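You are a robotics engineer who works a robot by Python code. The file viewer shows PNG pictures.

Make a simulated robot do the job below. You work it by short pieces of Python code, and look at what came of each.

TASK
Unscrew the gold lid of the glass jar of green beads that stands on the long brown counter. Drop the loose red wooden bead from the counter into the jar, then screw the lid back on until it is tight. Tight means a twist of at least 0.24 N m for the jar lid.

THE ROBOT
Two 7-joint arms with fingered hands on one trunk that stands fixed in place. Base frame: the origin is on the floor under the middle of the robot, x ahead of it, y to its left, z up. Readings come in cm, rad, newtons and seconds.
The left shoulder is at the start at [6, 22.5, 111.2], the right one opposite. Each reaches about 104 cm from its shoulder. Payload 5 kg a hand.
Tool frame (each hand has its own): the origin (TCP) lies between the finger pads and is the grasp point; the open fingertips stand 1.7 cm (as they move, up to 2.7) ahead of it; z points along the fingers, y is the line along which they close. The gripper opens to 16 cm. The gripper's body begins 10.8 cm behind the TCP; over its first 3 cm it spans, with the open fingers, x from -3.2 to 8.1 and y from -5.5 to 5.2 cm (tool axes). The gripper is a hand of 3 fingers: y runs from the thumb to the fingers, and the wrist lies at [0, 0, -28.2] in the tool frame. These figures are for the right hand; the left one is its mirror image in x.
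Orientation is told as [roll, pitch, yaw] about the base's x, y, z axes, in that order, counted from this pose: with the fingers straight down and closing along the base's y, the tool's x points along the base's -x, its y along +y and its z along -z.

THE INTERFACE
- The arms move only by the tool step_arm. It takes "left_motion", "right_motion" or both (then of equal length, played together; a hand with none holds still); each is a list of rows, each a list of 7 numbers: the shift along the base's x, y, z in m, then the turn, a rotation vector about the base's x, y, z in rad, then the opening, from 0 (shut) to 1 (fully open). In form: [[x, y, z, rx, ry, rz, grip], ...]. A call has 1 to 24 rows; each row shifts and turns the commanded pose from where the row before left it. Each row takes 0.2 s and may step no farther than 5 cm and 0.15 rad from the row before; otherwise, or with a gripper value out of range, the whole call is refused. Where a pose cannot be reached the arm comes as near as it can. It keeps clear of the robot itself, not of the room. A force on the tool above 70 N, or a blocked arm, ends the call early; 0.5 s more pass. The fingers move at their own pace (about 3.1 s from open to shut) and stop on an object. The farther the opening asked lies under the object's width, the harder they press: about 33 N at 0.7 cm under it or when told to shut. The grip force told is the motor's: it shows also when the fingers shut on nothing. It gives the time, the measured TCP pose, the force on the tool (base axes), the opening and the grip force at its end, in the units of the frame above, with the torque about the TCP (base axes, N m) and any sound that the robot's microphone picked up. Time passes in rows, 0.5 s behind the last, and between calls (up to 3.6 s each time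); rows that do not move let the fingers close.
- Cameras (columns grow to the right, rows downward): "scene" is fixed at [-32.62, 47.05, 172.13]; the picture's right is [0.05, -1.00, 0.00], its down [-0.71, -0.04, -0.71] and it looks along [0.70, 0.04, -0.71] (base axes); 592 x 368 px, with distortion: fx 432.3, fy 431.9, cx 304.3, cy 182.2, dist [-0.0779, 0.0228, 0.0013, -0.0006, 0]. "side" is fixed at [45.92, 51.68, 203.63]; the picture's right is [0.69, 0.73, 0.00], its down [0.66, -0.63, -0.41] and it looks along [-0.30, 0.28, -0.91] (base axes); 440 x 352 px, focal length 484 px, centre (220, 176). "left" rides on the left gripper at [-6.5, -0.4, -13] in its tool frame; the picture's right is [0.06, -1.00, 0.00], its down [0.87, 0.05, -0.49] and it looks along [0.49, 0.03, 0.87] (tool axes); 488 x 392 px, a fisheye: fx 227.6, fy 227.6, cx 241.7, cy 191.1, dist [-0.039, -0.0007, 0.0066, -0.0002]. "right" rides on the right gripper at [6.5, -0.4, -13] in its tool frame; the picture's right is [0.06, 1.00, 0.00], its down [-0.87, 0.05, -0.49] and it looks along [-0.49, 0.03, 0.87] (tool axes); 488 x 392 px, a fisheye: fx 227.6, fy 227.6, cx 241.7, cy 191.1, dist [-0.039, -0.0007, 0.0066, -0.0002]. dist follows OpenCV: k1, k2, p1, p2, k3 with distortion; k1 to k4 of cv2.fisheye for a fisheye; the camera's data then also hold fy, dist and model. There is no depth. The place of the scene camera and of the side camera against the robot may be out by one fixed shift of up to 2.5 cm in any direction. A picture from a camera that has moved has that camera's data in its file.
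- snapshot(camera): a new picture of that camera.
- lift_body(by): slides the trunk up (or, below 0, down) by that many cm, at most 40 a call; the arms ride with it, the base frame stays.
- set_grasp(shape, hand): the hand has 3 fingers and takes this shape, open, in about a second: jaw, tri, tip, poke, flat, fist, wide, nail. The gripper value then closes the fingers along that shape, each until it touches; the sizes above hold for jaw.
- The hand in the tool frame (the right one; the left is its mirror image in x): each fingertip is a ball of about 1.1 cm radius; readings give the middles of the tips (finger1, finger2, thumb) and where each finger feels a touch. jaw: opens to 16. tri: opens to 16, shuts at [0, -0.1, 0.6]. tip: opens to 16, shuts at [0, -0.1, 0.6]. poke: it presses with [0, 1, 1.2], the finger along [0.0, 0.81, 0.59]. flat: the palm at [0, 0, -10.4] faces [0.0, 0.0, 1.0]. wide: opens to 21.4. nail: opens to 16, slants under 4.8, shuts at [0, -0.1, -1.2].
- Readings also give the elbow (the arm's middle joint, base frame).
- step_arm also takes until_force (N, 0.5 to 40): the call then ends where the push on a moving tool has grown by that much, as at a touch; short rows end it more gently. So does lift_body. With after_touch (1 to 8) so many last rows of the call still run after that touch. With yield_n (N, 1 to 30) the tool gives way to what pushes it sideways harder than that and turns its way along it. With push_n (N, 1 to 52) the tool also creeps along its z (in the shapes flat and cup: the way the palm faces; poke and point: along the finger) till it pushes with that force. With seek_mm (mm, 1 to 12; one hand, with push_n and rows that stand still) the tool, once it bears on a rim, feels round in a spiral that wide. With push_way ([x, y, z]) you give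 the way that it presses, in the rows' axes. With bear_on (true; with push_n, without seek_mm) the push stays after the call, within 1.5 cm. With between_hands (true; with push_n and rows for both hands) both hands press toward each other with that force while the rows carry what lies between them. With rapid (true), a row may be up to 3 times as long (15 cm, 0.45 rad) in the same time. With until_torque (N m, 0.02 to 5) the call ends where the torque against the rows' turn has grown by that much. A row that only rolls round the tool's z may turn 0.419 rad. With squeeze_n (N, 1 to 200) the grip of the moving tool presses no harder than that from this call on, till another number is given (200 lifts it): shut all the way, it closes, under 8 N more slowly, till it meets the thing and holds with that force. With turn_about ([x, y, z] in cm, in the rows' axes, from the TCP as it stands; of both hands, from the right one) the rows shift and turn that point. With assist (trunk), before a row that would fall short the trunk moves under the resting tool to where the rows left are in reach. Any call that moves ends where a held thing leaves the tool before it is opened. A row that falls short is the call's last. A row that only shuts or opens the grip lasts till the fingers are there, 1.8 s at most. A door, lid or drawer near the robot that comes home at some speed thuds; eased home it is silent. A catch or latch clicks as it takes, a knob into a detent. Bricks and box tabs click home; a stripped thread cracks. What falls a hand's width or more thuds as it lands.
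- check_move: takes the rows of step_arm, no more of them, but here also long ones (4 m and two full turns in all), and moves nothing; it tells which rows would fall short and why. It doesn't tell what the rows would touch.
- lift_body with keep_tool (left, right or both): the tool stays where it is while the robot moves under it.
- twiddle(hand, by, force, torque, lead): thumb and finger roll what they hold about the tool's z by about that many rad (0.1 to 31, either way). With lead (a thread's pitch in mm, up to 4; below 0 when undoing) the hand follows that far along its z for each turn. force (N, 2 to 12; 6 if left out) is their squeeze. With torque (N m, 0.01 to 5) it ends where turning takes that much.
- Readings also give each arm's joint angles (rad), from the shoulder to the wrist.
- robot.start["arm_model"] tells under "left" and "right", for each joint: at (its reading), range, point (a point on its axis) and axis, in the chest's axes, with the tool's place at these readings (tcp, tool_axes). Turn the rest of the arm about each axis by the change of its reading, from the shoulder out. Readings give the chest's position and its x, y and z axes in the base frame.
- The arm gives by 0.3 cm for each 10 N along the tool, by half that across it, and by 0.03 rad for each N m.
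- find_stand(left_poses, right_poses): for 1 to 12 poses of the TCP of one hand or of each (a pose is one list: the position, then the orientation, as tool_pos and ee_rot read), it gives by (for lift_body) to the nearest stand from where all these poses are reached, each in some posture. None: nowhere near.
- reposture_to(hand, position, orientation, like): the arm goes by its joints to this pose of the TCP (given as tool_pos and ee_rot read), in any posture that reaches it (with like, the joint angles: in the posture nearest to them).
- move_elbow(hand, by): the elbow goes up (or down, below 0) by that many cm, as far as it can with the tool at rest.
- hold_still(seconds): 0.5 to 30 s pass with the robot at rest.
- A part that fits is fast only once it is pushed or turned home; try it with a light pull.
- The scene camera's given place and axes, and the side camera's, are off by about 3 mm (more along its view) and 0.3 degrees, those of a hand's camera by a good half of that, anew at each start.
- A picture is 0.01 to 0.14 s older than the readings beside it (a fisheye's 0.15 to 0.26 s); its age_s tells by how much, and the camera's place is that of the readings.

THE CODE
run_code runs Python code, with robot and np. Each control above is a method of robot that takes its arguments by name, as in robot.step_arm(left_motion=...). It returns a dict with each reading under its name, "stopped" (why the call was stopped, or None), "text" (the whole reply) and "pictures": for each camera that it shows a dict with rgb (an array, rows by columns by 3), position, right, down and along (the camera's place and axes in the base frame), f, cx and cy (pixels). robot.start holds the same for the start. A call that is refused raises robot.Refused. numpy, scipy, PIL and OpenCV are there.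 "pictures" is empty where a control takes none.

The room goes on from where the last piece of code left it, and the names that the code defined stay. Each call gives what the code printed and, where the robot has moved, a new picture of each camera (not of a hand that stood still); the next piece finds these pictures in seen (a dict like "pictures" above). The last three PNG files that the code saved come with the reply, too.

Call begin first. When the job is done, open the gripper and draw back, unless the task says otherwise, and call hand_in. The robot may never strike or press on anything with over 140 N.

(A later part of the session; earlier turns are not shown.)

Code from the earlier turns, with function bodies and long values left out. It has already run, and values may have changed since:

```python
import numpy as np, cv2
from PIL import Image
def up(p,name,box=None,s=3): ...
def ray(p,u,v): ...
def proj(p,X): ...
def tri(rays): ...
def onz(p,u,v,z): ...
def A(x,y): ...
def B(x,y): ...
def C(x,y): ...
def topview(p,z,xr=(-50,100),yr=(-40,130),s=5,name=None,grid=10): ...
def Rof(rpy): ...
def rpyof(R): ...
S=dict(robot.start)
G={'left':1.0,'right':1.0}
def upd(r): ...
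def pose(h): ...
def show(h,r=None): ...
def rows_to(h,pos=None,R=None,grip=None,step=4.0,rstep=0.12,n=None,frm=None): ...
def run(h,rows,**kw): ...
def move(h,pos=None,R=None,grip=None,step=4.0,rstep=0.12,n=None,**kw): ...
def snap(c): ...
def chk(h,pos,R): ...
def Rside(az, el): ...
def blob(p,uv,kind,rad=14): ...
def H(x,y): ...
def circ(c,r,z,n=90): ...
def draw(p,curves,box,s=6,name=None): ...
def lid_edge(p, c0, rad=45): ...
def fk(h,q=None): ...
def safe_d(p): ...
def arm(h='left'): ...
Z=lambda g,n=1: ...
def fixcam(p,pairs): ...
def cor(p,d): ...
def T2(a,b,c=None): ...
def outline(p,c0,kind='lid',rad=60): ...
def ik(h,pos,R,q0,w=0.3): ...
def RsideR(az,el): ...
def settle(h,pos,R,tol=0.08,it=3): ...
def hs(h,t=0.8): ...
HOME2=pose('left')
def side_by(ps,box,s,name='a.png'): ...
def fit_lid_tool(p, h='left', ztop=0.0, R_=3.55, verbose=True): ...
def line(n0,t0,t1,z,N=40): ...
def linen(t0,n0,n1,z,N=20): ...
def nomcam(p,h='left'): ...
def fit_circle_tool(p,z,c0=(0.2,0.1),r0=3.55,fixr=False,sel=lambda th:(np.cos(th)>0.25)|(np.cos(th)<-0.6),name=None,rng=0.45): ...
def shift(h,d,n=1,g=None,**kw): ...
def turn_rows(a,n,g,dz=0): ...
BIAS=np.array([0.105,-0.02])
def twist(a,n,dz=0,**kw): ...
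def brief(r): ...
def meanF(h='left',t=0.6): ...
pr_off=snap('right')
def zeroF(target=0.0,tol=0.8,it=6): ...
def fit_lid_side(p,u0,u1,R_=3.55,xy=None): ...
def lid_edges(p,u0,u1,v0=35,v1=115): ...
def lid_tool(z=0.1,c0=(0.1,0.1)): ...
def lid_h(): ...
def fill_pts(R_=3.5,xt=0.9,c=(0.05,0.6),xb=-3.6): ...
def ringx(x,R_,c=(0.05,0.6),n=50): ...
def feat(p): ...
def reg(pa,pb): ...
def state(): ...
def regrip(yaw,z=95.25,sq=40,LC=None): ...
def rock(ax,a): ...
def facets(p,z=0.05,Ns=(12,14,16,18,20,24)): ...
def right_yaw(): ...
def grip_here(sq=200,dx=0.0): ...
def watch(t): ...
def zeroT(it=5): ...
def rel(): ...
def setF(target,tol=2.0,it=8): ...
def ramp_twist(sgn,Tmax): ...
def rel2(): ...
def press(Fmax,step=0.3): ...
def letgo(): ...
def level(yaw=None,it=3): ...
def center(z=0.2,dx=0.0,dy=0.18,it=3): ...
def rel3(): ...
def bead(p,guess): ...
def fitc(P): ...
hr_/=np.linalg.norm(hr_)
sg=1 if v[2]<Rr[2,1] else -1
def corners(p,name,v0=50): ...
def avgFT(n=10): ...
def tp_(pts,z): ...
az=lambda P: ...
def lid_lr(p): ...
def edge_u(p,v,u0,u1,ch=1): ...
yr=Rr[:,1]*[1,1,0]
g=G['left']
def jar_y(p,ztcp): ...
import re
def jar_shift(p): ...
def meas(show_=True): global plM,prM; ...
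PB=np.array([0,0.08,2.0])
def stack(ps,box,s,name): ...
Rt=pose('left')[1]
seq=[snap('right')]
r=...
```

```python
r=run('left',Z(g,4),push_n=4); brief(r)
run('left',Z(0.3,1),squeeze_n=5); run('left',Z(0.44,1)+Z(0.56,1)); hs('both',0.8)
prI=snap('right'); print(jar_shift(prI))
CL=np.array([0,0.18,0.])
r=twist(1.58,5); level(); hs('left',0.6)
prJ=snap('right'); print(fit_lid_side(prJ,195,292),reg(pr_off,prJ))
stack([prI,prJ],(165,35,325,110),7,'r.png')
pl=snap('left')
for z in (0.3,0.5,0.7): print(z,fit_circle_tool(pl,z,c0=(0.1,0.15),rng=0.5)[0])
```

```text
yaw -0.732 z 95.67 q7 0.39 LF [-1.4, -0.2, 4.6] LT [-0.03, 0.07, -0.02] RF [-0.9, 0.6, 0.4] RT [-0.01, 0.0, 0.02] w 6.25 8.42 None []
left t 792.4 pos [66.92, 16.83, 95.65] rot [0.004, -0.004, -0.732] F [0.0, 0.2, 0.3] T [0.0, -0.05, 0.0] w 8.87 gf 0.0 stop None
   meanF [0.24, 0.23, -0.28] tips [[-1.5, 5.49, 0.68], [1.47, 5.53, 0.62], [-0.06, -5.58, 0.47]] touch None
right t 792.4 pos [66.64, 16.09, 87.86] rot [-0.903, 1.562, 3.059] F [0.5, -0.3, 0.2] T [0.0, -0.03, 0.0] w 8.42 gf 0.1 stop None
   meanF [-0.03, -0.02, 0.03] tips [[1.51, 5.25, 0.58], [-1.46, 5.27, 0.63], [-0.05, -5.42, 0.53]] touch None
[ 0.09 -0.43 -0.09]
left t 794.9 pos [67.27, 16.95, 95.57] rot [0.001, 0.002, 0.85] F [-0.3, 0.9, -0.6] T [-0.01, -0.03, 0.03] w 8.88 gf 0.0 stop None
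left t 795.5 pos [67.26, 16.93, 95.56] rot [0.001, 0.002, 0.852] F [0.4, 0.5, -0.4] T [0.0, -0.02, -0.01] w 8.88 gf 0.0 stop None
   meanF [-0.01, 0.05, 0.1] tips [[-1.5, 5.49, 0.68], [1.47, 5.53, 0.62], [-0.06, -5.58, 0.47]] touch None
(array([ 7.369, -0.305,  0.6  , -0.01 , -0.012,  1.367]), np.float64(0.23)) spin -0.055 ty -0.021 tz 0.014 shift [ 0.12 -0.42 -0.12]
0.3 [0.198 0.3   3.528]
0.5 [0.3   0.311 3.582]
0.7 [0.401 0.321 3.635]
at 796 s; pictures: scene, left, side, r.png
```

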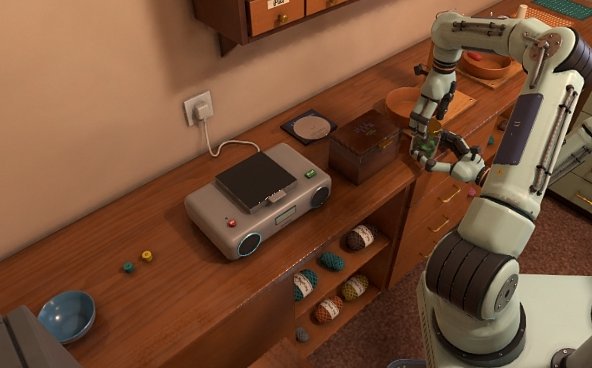

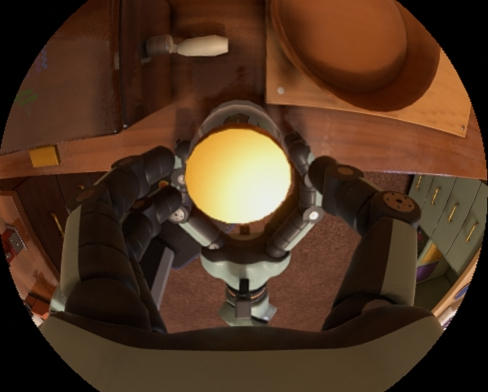

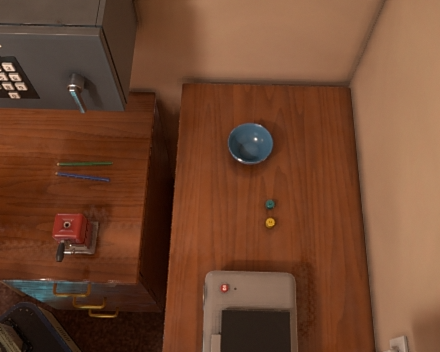

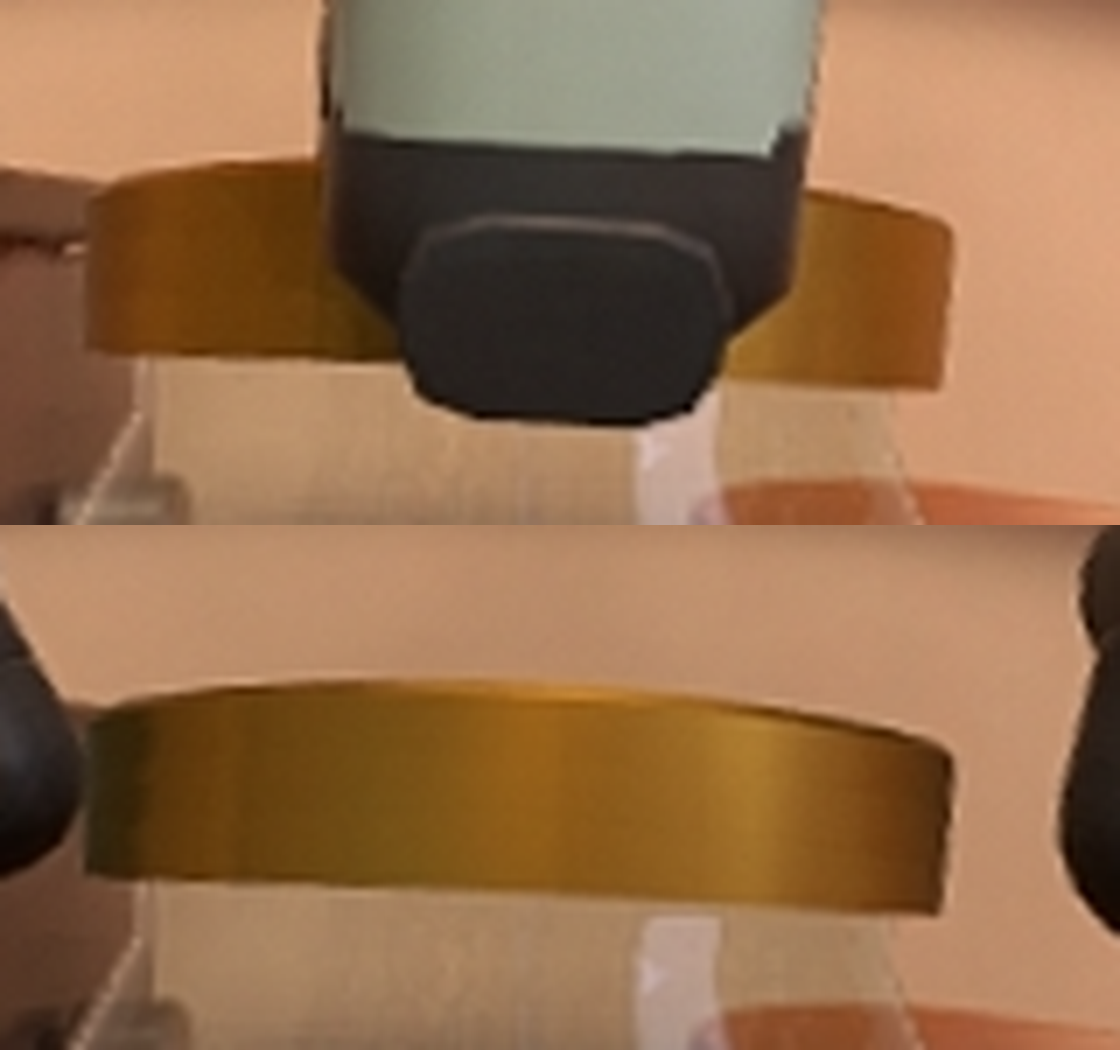

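```python
shift('right',-0.27*yr,2); hs('right',0.6)
print(jar_shift(snap('right')))
run('right',Z(0.3,4),squeeze_n=8); run('right',Z(0.0,3),squeeze_n=200); hs('right',0.8)
prK=snap('right'); print(fit_lid_side(prK,198,296),reg(pr_off,prK))
shift('left',[0,0,-0.45],2); r=twist(0.9,3); level(); 
c=center(z=0.0); hs('both',0.6); arm()
pl=snap('left')
for z in (-0.2,0.0,0.2): print(z,fit_circle_tool(pl,z,c0=(0.1,0.15),rng=0.5)[0])
fit_circle_tool(pl,0.0,c0=(0.1,0.15),rng=0.5,name='l.png');
```

```text
right t 797.0 pos [66.51, 16.33, 87.81] rot [-0.903, 1.561, 3.058] F [0.2, 0.1, 0.3] T [0.0, 0.0, 0.02] w 8.42 gf 0.1 stop None
   meanF [-0.12, 0.04, -0.06] tips [[1.51, 5.25, 0.58], [-1.46, 5.27, 0.63], [-0.05, -5.42, 0.53]] touch None
[ 0.16 -0.17 -0.11]
right t 800.3 pos [66.5, 16.36, 87.82] rot [-0.869, 1.563, 3.095] F [-0.1, 0.2, -0.5] T [-0.03, -0.07, 0.0] w 6.98 gf 32.8 stop None
   meanF [-0.22, 1.36, 0.25] tips [[1.44, 4.44, 0.65], [-1.52, 4.56, 0.55], [-0.06, -4.66, 0.51]] touch [[1.35, 3.73, 0.75], [-1.49, 3.91, 0.64], [0.04, -3.86, 0.37]]
(array([ 7.373e+00,  3.800e-02,  6.000e-01, -7.000e-03, -3.000e-03,
        1.374e+00]), np.float64(0.16)) spin -0.045 ty -0.018 tz 0.018 shift [ 0.14 -0.12 -0.15]
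left t 803.3 pos [67.33, 17.14, 95.02] rot [-0.002, 0.002, 1.753] F [0.3, 1.0, 1.3] T [-0.03, -0.03, 0.02] w 8.88 gf 0.0 stop None
centred [0.153 0.197 3.569]
left t 805.3 pos [66.96, 16.51, 95.06] rot [-0.001, 0.004, 1.75] F [-0.4, -0.3, 0.1] T [0.01, -0.01, 0.0] w 8.88 gf 0.1 stop None
   meanF [-0.37, 0.45, -0.47] tips [[-1.5, 5.49, 0.68], [1.47, 5.53, 0.62], [-0.06, -5.58, 0.47]] touch None
right t 805.3 pos [66.5, 16.33, 87.82] rot [-0.865, 1.561, 3.097] F [-0.1, -0.4, 0.7] T [0.01, -0.06, 0.04] w 6.98 gf 32.7 stop None
   meanF [-0.6, 0.34, 0.13] tips [[1.44, 4.44, 0.65], [-1.52, 4.56, 0.55], [-0.06, -4.66, 0.51]] touch [[1.4, 3.73, 0.75], [-1.46, 3.87, 0.64], [0.02, -3.97, 0.38]]
  q [-0.819, 1.272, -1.433, 1.422, 0.499, 1.55, 2.349] elbow [35.05, 2.28, 130.43] safe_d 86.3 chest [0.01, 0.04, 111.06]
-0.2 [-0.211  0.022  3.498]
0.0 [-0.112  0.03   3.552]
0.2 [-0.014  0.035  3.607]
at 805 s; pictures: scene, right, left, side, l.png
```

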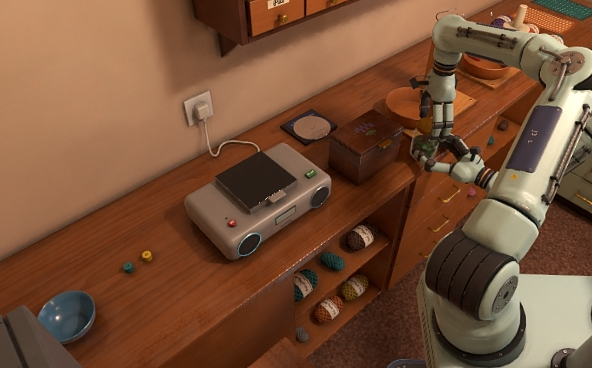

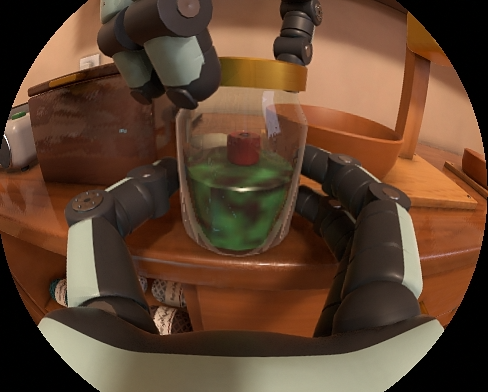

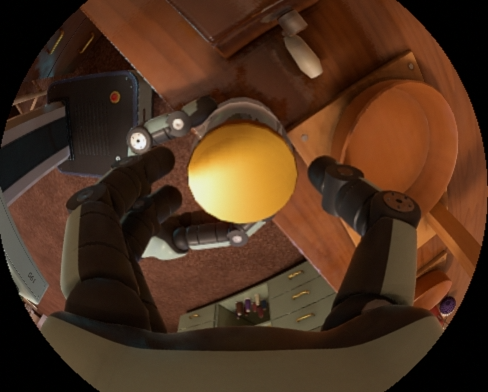

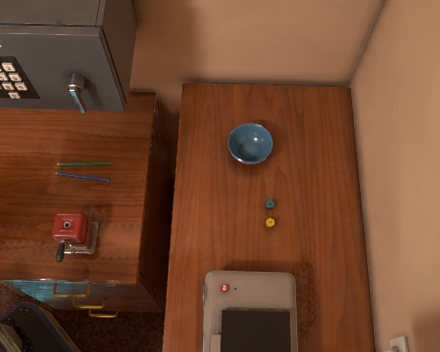

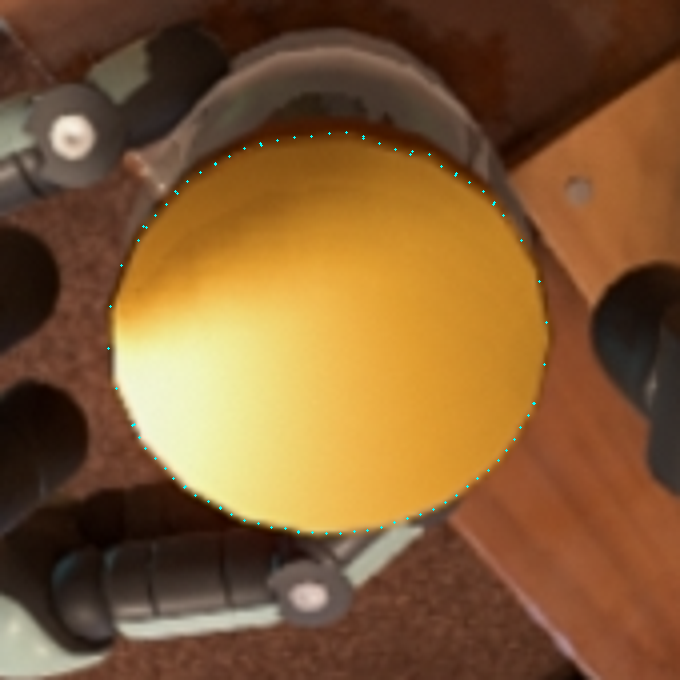

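```python
def center2(z=0.0,it=4,tol=0.05):
    for i in range(it):
        upd(robot.hold_still(seconds=0.5))
        c=lid_tool(z=z); e=np.array([c[0]-BIAS[0],c[1]-BIAS[1]-0.16,0])
        if np.hypot(e[0],e[1])<tol: break
        shift('left',pose('left')[1]@e*0.7)
    print('centred',c); return c
center2()
run('left',Z(0.48,1),squeeze_n=6); run('left',Z(0.3,3),squeeze_n=6); run('left',Z(0.3,2),squeeze_n=12); hs('both',0.8)
print(lid_tool(0.0)); print(reg(pr_off,snap('right')))
```

```text
centred [0.111 0.063 3.546]
left t 812.7 pos [67.14, 16.83, 95.08] rot [-0.001, 0.005, 1.75] F [1.3, -0.8, 1.8] T [-0.04, 0.03, -0.05] w 6.11 gf 12.3 stop None
   meanF [0.79, -0.11, 0.02] tips [[-1.47, 4.13, 0.6], [1.49, 4.05, 0.64], [0.05, -4.27, 0.55]] touch [[-1.27, 3.31, 0.48], [1.23, 3.32, 0.6], [-0.15, -3.4, 0.5]]
right t 812.7 pos [66.49, 16.33, 87.82] rot [-0.858, 1.561, 3.105] F [-0.3, 0.4, 1.6] T [0.02, -0.06, 0.04] w 6.98 gf 33.5 stop None
   meanF [-0.75, 0.38, 0.45] tips [[1.44, 4.44, 0.65], [-1.52, 4.56, 0.55], [-0.06, -4.66, 0.51]] touch [[1.44, 3.74, 0.7], [-1.51, 3.9, 0.6], [0.03, -4.0, 0.37]]
[0.103 0.208 3.558]
spin -0.040 ty -0.019 tz 0.017 shift [ 0.11 -0.12 -0.12]
at 813 s; pictures: scene, left, side
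```

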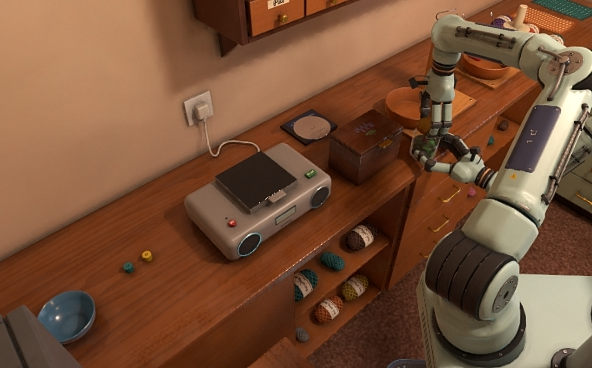

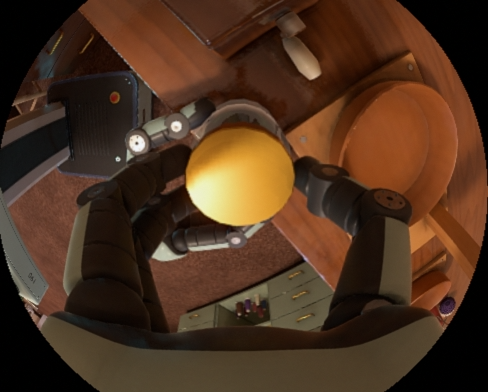

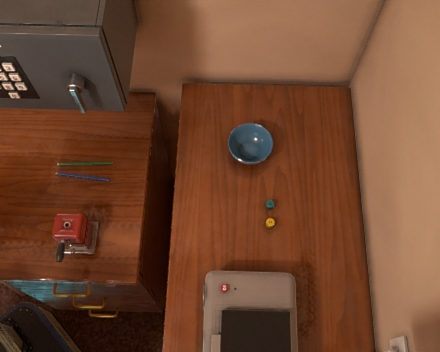

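```python
CL=np.array([0,0.22,0.]); g=G['left']
r=run('left',Z(g,2),push_n=3); brief(r)
def screw(a,n,**kw):
    r=twist(a,n,**kw); brief(r); return r
for i in range(2):
    r=screw(-0.45,5,push_n=3,until_torque=0.18)
    if r['stopped']: break
hs('left',0.6); print(state(), lid_tool(0.0))
if not r['stopped']:
  for i in range(6):
    r=screw(-0.53,5,push_n=3,until_torque=0.18)
    if r['stopped']: break
  hs('left',0.6); 
  try: print(state(), lid_tool(0.0))
  except Exception as e: print(e)
up(snap('right'),'r.png',(165,35,325,130),7)
```

```text
yaw 1.750 z 94.91 q7 2.35 LF [1.2, -0.9, 3.9] LT [-0.04, 0.02, -0.03] RF [-1.1, 0.5, -0.3] RT [-0.02, -0.05, 0.03] w 6.12 6.98 None []
yaw 1.300 z 94.96 q7 2.00 LF [0.2, 1.3, 0.0] LT [0.01, 0.01, 0.06] RF [-1.3, 0.0, 0.7] RT [0.04, -0.06, -0.02] w 6.11 6.98 None []
yaw 0.851 z 94.94 q7 1.65 LF [0.2, -0.1, 2.6] LT [0.04, 0.04, 0.06] RF [-1.1, 0.1, -0.3] RT [-0.03, -0.04, -0.06] w 6.1 6.98 None []
left t 817.0 pos [67.04, 16.73, 94.94] rot [-0.001, 0.005, 0.849] F [0.5, 1.1, 2.3] T [-0.01, 0.0, 0.07] w 6.1 gf 12.1 stop None
   meanF [-0.07, 0.28, 2.72] tips [[-1.45, 4.1, 0.63], [1.49, 4.05, 0.64], [0.05, -4.27, 0.55]] touch [[-1.23, 3.23, 0.55], [1.24, 3.32, 0.6], [-0.15, -3.42, 0.56]]
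([7.315, -0.007, -0.004], 'spin -0.045 ty -0.017 tz 0.017 shift [ 0.13 -0.12 -0.15]') [0.14  0.177 3.569]
yaw 0.317 z 94.90 q7 1.24 LF [0.8, -0.3, 1.0] LT [-0.01, -0.01, 0.04] RF [-1.4, -0.6, 1.6] RT [-0.02, -0.04, -0.05] w 6.11 6.98 None []
yaw -0.208 z 94.81 q7 0.84 LF [-0.1, 1.1, 0.3] LT [-0.03, -0.02, 0.02] RF [-1.6, -0.3, 0.0] RT [-0.06, -0.03, -0.1] w 6.12 6.98 None []
yaw -0.742 z 94.76 q7 0.42 LF [-0.2, 0.9, 3.3] LT [-0.02, -0.02, 0.06] RF [-0.8, -0.5, -0.2] RT [-0.03, -0.06, -0.08] w 6.11 6.98 None []
yaw -1.273 z 94.73 q7 -0.01 LF [1.2, 1.0, 0.9] LT [-0.01, 0.01, 0.05] RF [-0.8, -0.8, 0.2] RT [-0.02, -0.06, -0.06] w 6.11 6.98 None []
yaw -1.802 z 94.64 q7 -0.44 LF [2.3, 1.5, 3.1] LT [0.02, -0.04, 0.07] RF [-2.3, -1.5, 0.3] RT [-0.03, -0.07, -0.03] w 6.11 6.98 None []
yaw -2.332 z 94.61 q7 -0.90 LF [1.6, 1.2, 2.2] LT [-0.01, -0.01, 0.07] RF [-2.3, -2.1, 0.1] RT [0.0, -0.04, -0.04] w 6.07 6.98 None []
left t 826.2 pos [66.75, 17.17, 94.61] rot [-0.006, 0.0, -2.331] F [1.9, 1.0, 2.7] T [-0.04, -0.04, 0.06] w 6.07 gf 12.2 stop None
   meanF [2.11, 1.52, 2.52] tips [[-1.45, 4.1, 0.63], [1.45, 4.0, 0.61], [0.0, -4.21, 0.52]] touch [[-1.18, 3.21, 0.62], [1.25, 3.29, 0.61], [-0.27, -3.41, 0.36]]
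([7.099, -0.008, 0.001], 'spin -0.049 ty -0.019 tz 0.020 shift [ 0.11 -0.12 -0.14]') [0.036 0.247 3.602]
at 826 s; pictures: scene, left, side, r.png
```

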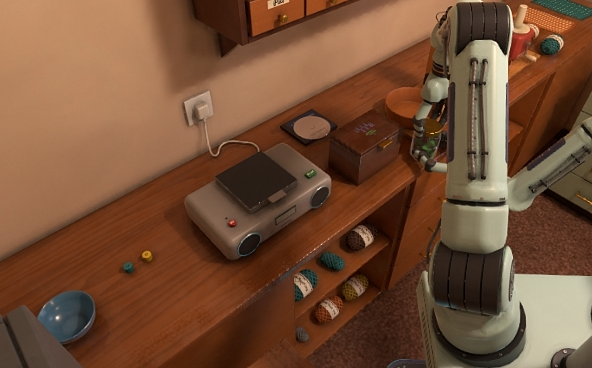

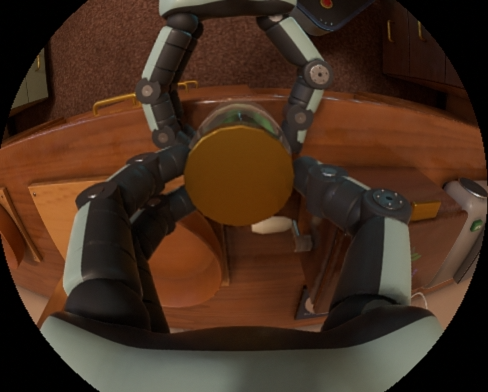

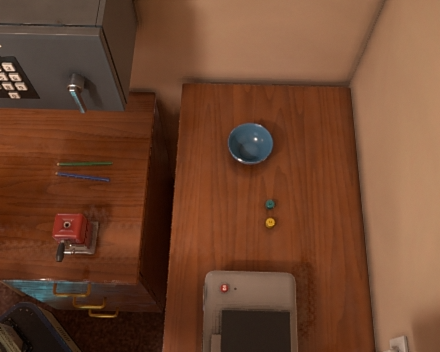

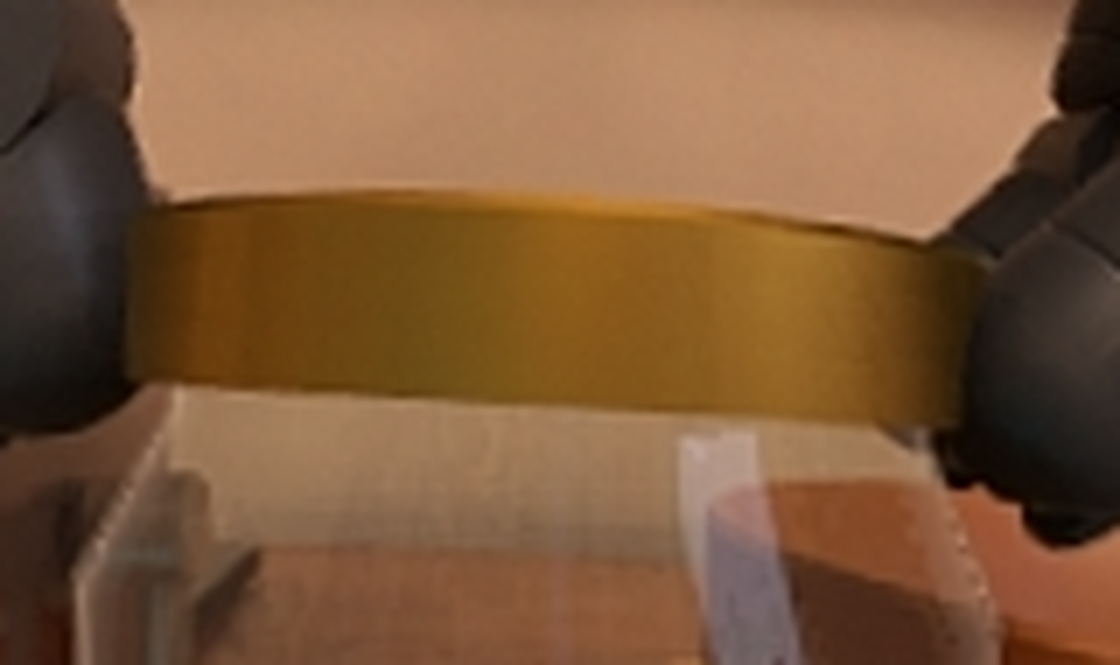

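```python
letgo()
r=twist(1.1,4); level(); shift('left',[0,0,0.1],1)
center2(z=0.0)
pl=snap('left')
for z in (-0.2,0.0,0.2): print(z,fit_circle_tool(pl,z,c0=(0.1,0.15),rng=0.5)[0])
run('left',Z(0.48,1),squeeze_n=8); run('left',Z(0.3,3),squeeze_n=8); run('left',Z(0.0,3),squeeze_n=200); hs('both',0.8)
print(lid_tool(0.0)); print(reg(pr_off,snap('right')))
```

```text
left t 830.4 pos [66.75, 17.17, 94.63] rot [-0.003, 0.002, -2.329] F [0.1, 0.2, -0.5] T [0.0, -0.01, 0.01] w 8.91 gf 0.0 stop None
   meanF [-0.14, 0.02, -0.29] tips [[-1.5, 5.46, 0.61], [1.54, 5.46, 0.63], [-0.04, -5.7, 0.46]] touch None
right t 830.4 pos [66.42, 16.23, 88.03] rot [-0.817, 1.562, -3.136] F [-1.0, 0.7, 0.2] T [-0.04, -0.06, -0.03] w 6.98 gf 32.6 stop None
   meanF [-0.8, -0.15, 0.19] tips [[1.44, 4.44, 0.65], [-1.52, 4.56, 0.55], [-0.06, -4.66, 0.51]] touch [[1.4, 3.72, 0.72], [-1.51, 3.73, 0.62], [-0.01, -3.88, 0.45]]
left t 833.0 pos [66.52, 16.8, 94.65] rot [-0.005, 0.0, -1.229] F [0.2, 0.5, 0.2] T [0.01, 0.0, -0.02] w 8.91 gf 0.1 stop None
centred [0.144 0.156 3.616]
-0.2 [0.043 0.149 3.559]
0.0 [0.145 0.157 3.615]
0.2 [0.248 0.166 3.67 ]
left t 840.2 pos [66.87, 16.77, 94.68] rot [0.003, 0.0, -1.231] F [2.1, 0.7, -0.8] T [0.1, -0.25, -0.02] w 6.01 gf 33.1 stop None
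   meanF [1.54, 0.23, 0.09] tips [[-1.51, 4.12, 0.63], [1.54, 4.09, 0.64], [0.03, -4.02, 0.42]] touch [[-1.09, 3.49, 0.58], [1.42, 3.48, 0.56], [0.03, -3.29, -0.08]]
right t 840.2 pos [66.49, 16.36, 88.02] rot [-0.924, 1.558, 3.041] F [-0.7, -1.4, 3.2] T [-0.02, 0.06, 0.03] w 6.98 gf 33.1 stop None
   meanF [-0.66, -0.37, 3.5] tips [[1.44, 4.44, 0.65], [-1.52, 4.56, 0.55], [-0.06, -4.66, 0.51]] touch [[1.45, 3.68, 0.71], [-1.52, 3.87, 0.63], [0.06, -3.91, 0.51]]
[0.241 0.253 3.633]
spin -0.045 ty -0.020 tz 0.032 shift [ 0.15 -0.13 -0.17]
at 840 s; pictures: scene, right, left, side
```

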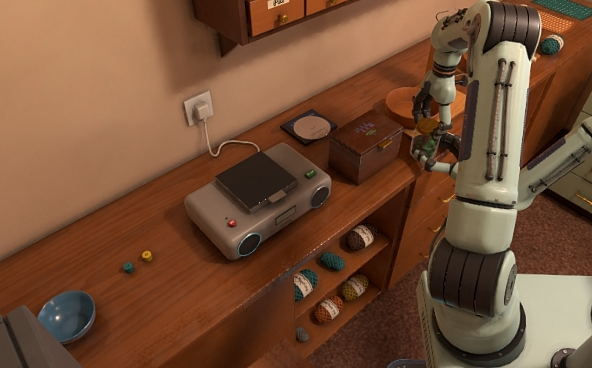

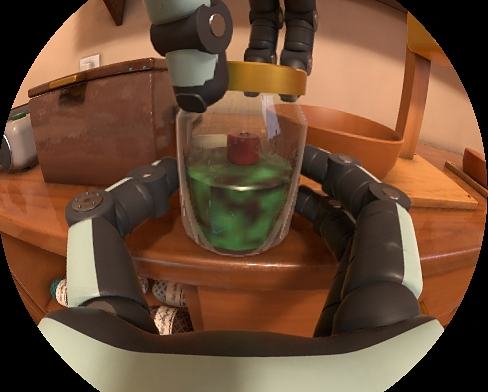

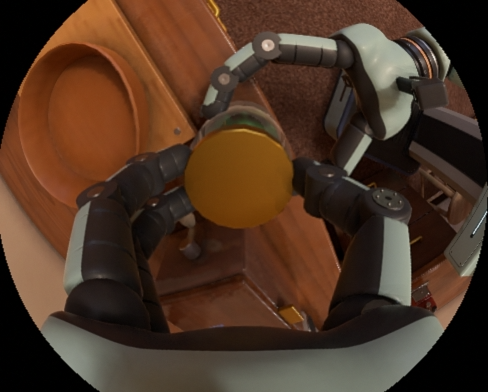

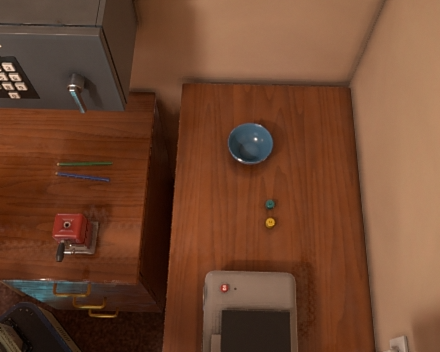

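```python
CL=np.array([0.03,0.27,0.]); g=G['left']
def avgT(n=3):
    a=[];b=[]
    for i in range(n):
        upd(robot.hold_still(seconds=0.5)); a.append(S['left_torque']); b.append(S['right_torque'])
    return np.mean(a,0).round(3),np.mean(b,0).round(3)
log=[]
for i in range(14):
    Tz=S['left_torque'][2]
    a=-0.15 if Tz<0.12 else -0.07
    r=screw(a,3 if a<-0.1 else 2,dz=a*0.065,until_torque=0.3)
    TL,TR=avgT(2); log.append((S['left_ee_rot'][2],TL[2],TR[2])); print('     ',TL,TR)
    if TL[2]>0.40 or r['stopped']: break
print(lid_tool(-0.2)); print(reg(pr_off,snap('right')))
```

```text
yaw -1.376 z 94.68 q7 -0.07 LF [1.2, 1.4, -0.1] LT [0.05, -0.26, 0.04] RF [-1.0, 0.7, 4.2] RT [0.04, 0.11, -0.04] w 5.99 6.98 None []
      [ 0.085 -0.325  0.06 ] [ 0.    0.08 -0.04]
yaw -1.524 z 94.61 q7 -0.18 LF [1.3, 0.3, 0.7] LT [0.03, -0.3, 0.15] RF [-1.2, 0.2, 3.4] RT [0.09, 0.1, -0.09] w 5.99 6.98 None []
      [ 0.065 -0.315  0.145] [ 0.06   0.085 -0.085]
yaw -1.587 z 94.61 q7 -0.24 LF [1.9, 1.0, -0.1] LT [0.02, -0.35, 0.25] RF [-2.5, -0.6, 2.7] RT [0.07, 0.1, -0.18] w 5.98 6.98 None []
      [-0.01 -0.25  0.23] [ 0.05   0.13  -0.145]
yaw -1.662 z 94.54 q7 -0.31 LF [1.2, -0.3, 0.0] LT [-0.02, -0.31, 0.24] RF [-3.0, -0.2, 3.4] RT [0.03, 0.1, -0.29] w 5.98 6.98 None []
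      [ 0.005 -0.29   0.235] [ 0.035  0.105 -0.25 ]
yaw -1.725 z 94.54 q7 -0.36 LF [3.1, -0.5, 0.2] LT [-0.04, -0.27, 0.33] RF [-2.7, 0.6, 3.2] RT [0.03, 0.07, -0.29] w 5.98 6.98 None []
      [-0.05  -0.3    0.345] [ 0.03  0.07 -0.31]
yaw -1.800 z 94.52 q7 -0.42 LF [0.7, -0.6, 0.3] LT [-0.07, -0.2, 0.4] RF [-1.1, 0.5, 4.0] RT [0.11, 0.13, -0.4] w 5.93 6.98 None []
      [-0.04  -0.225  0.395] [ 0.05  0.09 -0.38]
yaw -1.864 z 94.55 q7 -0.48 LF [2.2, -1.3, -1.5] LT [-0.06, -0.23, 0.46] RF [-2.3, 1.3, 3.9] RT [0.05, 0.14, -0.49] w 5.93 6.98 None []
      [-0.07  -0.25   0.455] [ 0.065  0.14  -0.415]
[0.105 0.208 3.565]
spin -0.057 ty -0.015 tz 0.034 shift [ 0.14 -0.18 -0.17]
at 853 s; pictures: scene, right, left, side
```

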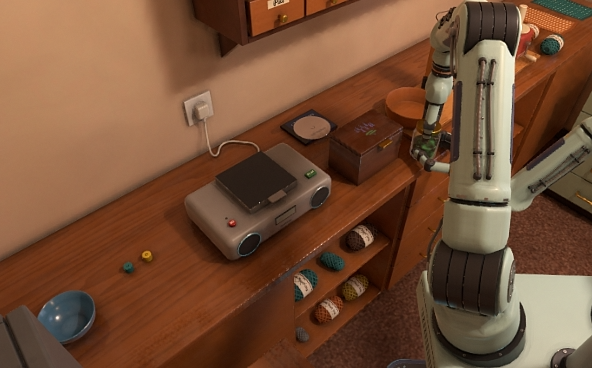

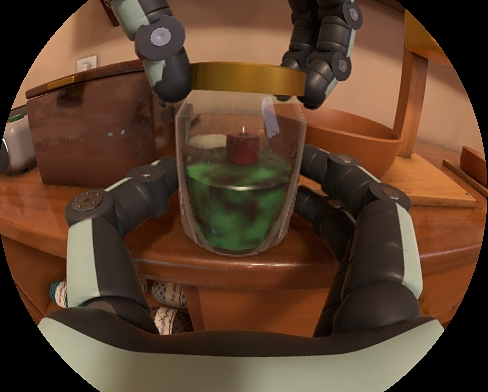

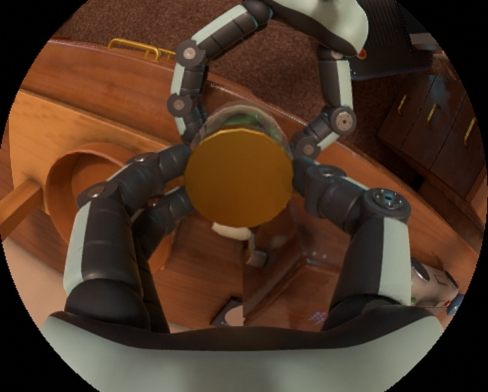

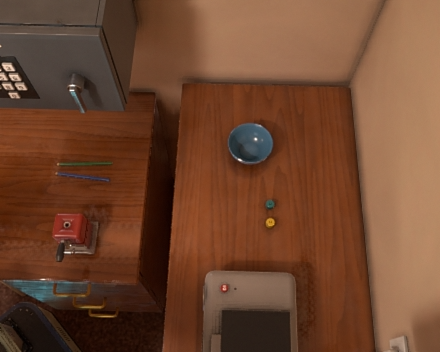

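```python
letgo()
CL=np.array([0,0.18,0.])
r=twist(-2.33-S['left_ee_rot'][2],3); level(); 
run('right',Z(0.3,2),squeeze_n=6); run('right',Z(0.53,2)); hs('both',1.0)
prT=snap('right'); print(fit_lid_side(prT,198,296),reg(pr_off,prT))
up(prT,'r.png',(150,30,340,270),5)
print(HOME2)
```

```text
left t 857.2 pos [66.77, 16.97, 94.7] rot [-0.008, -0.006, -1.88] F [0.2, 0.0, 1.1] T [-0.01, -0.02, 0.01] w 8.88 gf 0.1 stop None
   meanF [0.07, -0.05, -0.14] tips [[-1.51, 5.47, 0.62], [1.53, 5.46, 0.6], [0.06, -5.53, 0.55]] touch None
right t 857.2 pos [66.41, 16.22, 87.9] rot [-0.821, 1.565, 3.14] F [-1.6, -0.5, -0.4] T [-0.02, -0.1, -0.03] w 6.98 gf 33.5 stop None
   meanF [-0.49, -0.75, 0.35] tips [[1.44, 4.44, 0.65], [-1.49, 4.47, 0.65], [-0.02, -4.81, 0.46]] touch [[1.39, 3.74, 0.77], [-1.56, 3.77, 0.6], [0.01, -3.93, 0.51]]
left t 858.8 pos [66.69, 17.1, 94.77] rot [0.0, 0.002, -2.331] F [-0.6, 0.4, -0.3] T [0.0, 0.03, -0.01] w 8.88 gf 0.1 stop None
left t 862.2 pos [66.69, 17.1, 94.77] rot [0.0, 0.004, -2.329] F [-0.3, -0.5, 0.6] T [0.02, -0.03, 0.02] w 8.88 gf 0.1 stop None
   meanF [0.06, -0.06, -0.23] tips [[-1.51, 5.47, 0.62], [1.53, 5.46, 0.6], [0.06, -5.53, 0.55]] touch None
right t 862.2 pos [66.43, 16.24, 87.89] rot [-0.9, 1.562, 3.064] F [0.7, -0.7, 0.1] T [-0.01, 0.03, 0.02] w 8.53 gf 0.1 stop None
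   meanF [-0.08, 0.12, -0.03] tips [[1.44, 5.3, 0.75], [-1.44, 5.35, 0.56], [0.04, -5.53, 0.57]] touch None
(array([ 7.114, -0.033,  0.6  , -0.011, -0.01 ,  1.379]), np.float64(0.18)) spin -0.052 ty -0.019 tz 0.020 shift [ 0.13 -0.18 -0.14]
(array([15.34, 84.61, 95.07]), array([[ 5.87689682e-01,  8.09085859e-01, -9.53989088e-04],
       [ 8.09080860e-01, -5.87689606e-01, -3.01494088e-03],
       [-2.99999550e-03,  9.99995333e-04, -9.99995000e-01]]))
at 862 s; pictures: scene, right, left, side, r.png
```

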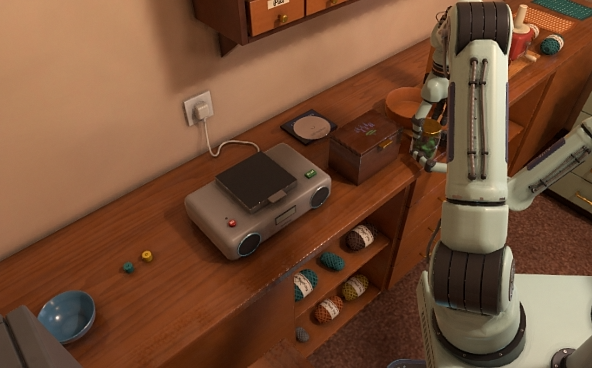

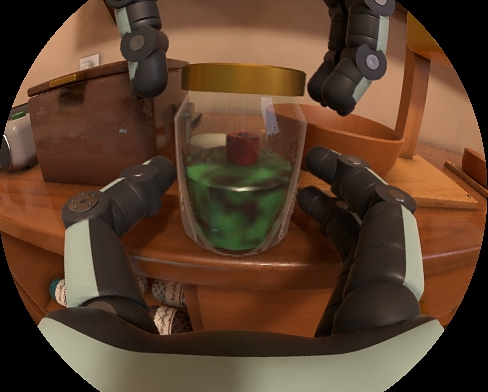

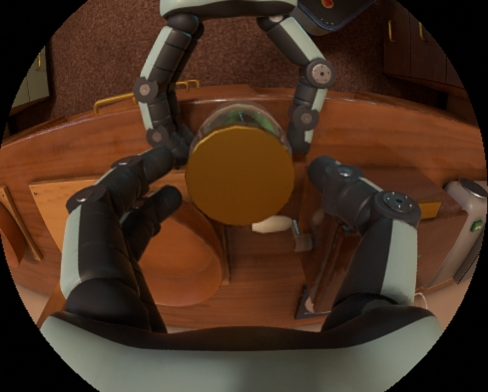

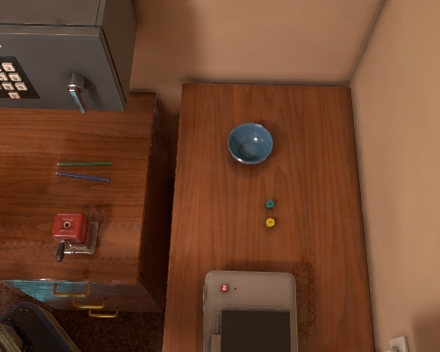

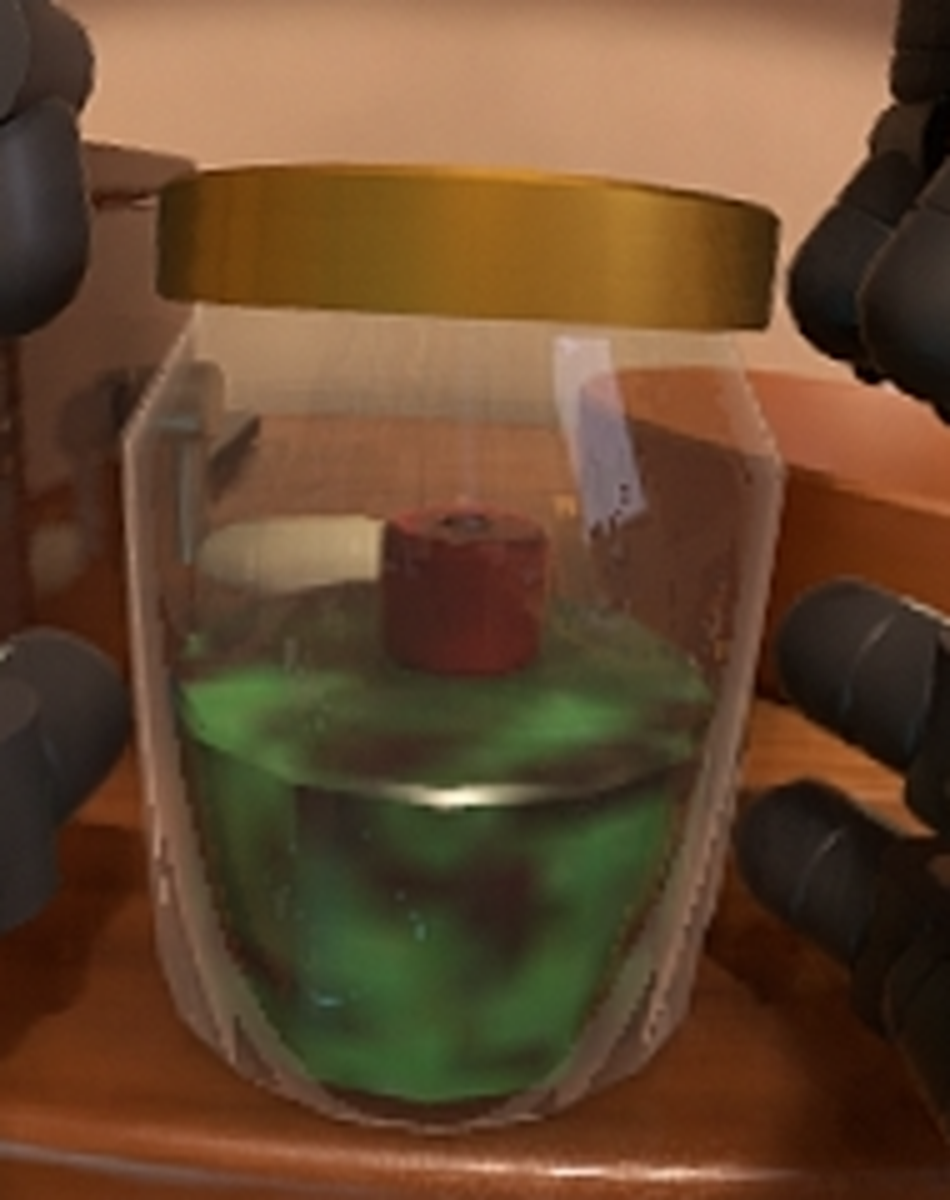

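```python
shift('left',[0,0,0.28],1); center2(z=0.1)
pl=snap('left')
for z in (-0.1,0.1,0.3): print(z,fit_circle_tool(pl,z,c0=(0.1,0.15),rng=0.5)[0])
run('left',Z(0.48,1),squeeze_n=8); run('left',Z(0.3,3),squeeze_n=8); run('left',Z(0.0,3),squeeze_n=25); hs('both',0.8)
print(lid_tool(0.1)); print(reg(pr_off,snap('right')))
run('right',Z(0.58,1))
r=shift('right',-9*hr_,9,until_force=4); hs('both',0.6)
```

```text
centred [0.063 0.163 3.52 ]
-0.1 [-0.038  0.151  3.464]
0.1 [0.062 0.161 3.518]
0.3 [0.162 0.171 3.572]
left t 868.3 pos [66.7, 16.99, 95.01] rot [0.002, 0.004, -2.329] F [0.4, -0.3, 0.4] T [-0.08, -0.05, 0.02] w 6.09 gf 25.2 stop None
   meanF [0.04, -0.09, 0.02] tips [[-1.51, 4.05, 0.6], [1.48, 4.21, 0.58], [0.02, -4.07, 0.42]] touch [[-1.36, 3.32, 0.51], [1.01, 3.61, 0.63], [0.11, -3.43, 0.11]]
right t 868.3 pos [66.43, 16.24, 87.88] rot [-0.9, 1.561, 3.061] F [-0.1, -0.4, 0.1] T [-0.01, -0.01, -0.01] w 8.53 gf 0.0 stop None
   meanF [-0.14, 0.3, 0.16] tips [[1.44, 5.3, 0.75], [-1.44, 5.35, 0.56], [0.04, -5.53, 0.57]] touch None
[0.205 0.172 3.57 ]
spin -0.093 ty 0.011 tz 0.012 shift [ 0.29 -0.33 -0.1 ]
left t 873.6 pos [66.7, 16.99, 95.02] rot [0.002, 0.004, -2.329] F [0.5, -1.1, 0.3] T [-0.01, -0.04, 0.0] w 6.09 gf 25.1 stop None
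   meanF [0.11, -0.18, 0.0] tips [[-1.48, 4.05, 0.54], [1.48, 4.21, 0.58], [0.02, -4.07, 0.42]] touch [[-1.39, 3.34, 0.54], [1.07, 3.52, 0.59], [0.11, -3.39, 0.16]]
right t 873.6 pos [60.29, 9.8, 87.88] rot [-0.907, 1.56, 3.053] F [-0.8, -0.5, -0.6] T [0.0, 0.02, 0.03] w 9.27 gf 0.1 stop None
   meanF [0.05, -0.46, -0.1] tips [[1.5, 5.69, 0.68], [-1.49, 5.55, 0.58], [0.03, -5.81, 0.51]] touch None
at 874 s; pictures: scene, right, left, side
```

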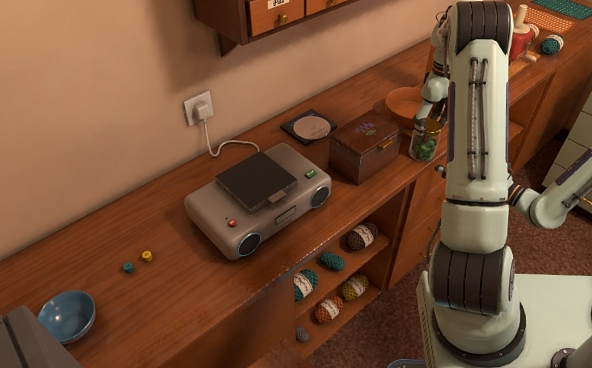

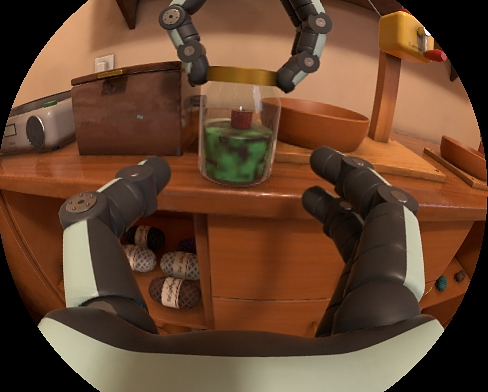

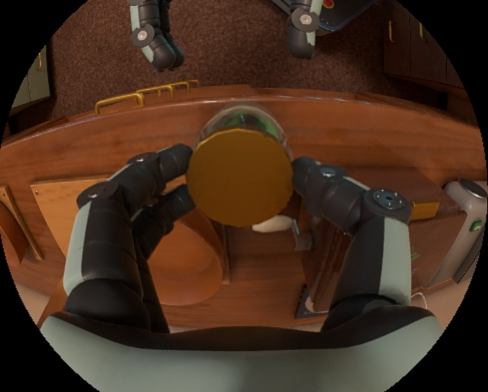

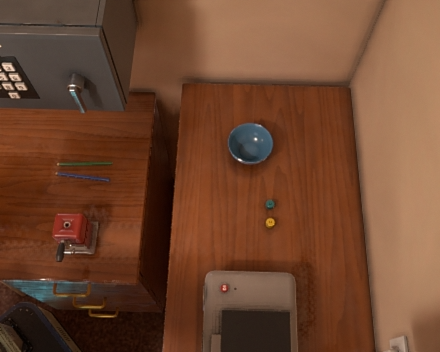

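```python
PICK=pose('left'); p0=snap('right'); c0=lid_tool(0.1)
r=shift('left',[0,0,1.0],5); hs('left',1.0); c1=lid_tool(0.1); p1=snap('right')
hs('left',2.5); c2=lid_tool(0.1); p2=snap('right'); print(c0,c1,c2)
side_by([p0,p1,p2],(180,40,300,200),4,'r.png')
```

```text
left t 875.9 pos [66.62, 16.94, 95.97] rot [0.0, 0.002, -2.329] F [-0.4, -0.2, -3.2] T [0.01, -0.01, 0.01] w 6.08 gf 25.5 stop None
   meanF [-0.08, -0.06, -3.3] tips [[-1.48, 4.05, 0.54], [1.48, 4.21, 0.58], [0.02, -4.07, 0.42]] touch [[-1.4, 3.28, 0.49], [1.08, 3.6, 0.58], [0.16, -3.39, 0.12]]
left t 878.4 pos [66.62, 16.94, 95.97] rot [0.0, 0.002, -2.329] F [-0.5, 0.7, -3.4] T [-0.02, 0.02, 0.0] w 6.08 gf 24.7 stop None
   meanF [0.08, 0.03, -3.29] tips [[-1.48, 4.05, 0.54], [1.48, 4.21, 0.58], [0.02, -4.07, 0.42]] touch [[-1.38, 3.28, 0.5], [1.22, 3.63, 0.59], [0.09, -3.44, 0.07]]
[0.207 0.166 3.572] [0.206 0.176 3.568] [0.208 0.174 3.563]
at 878 s; pictures: scene, left, side, r.png
```

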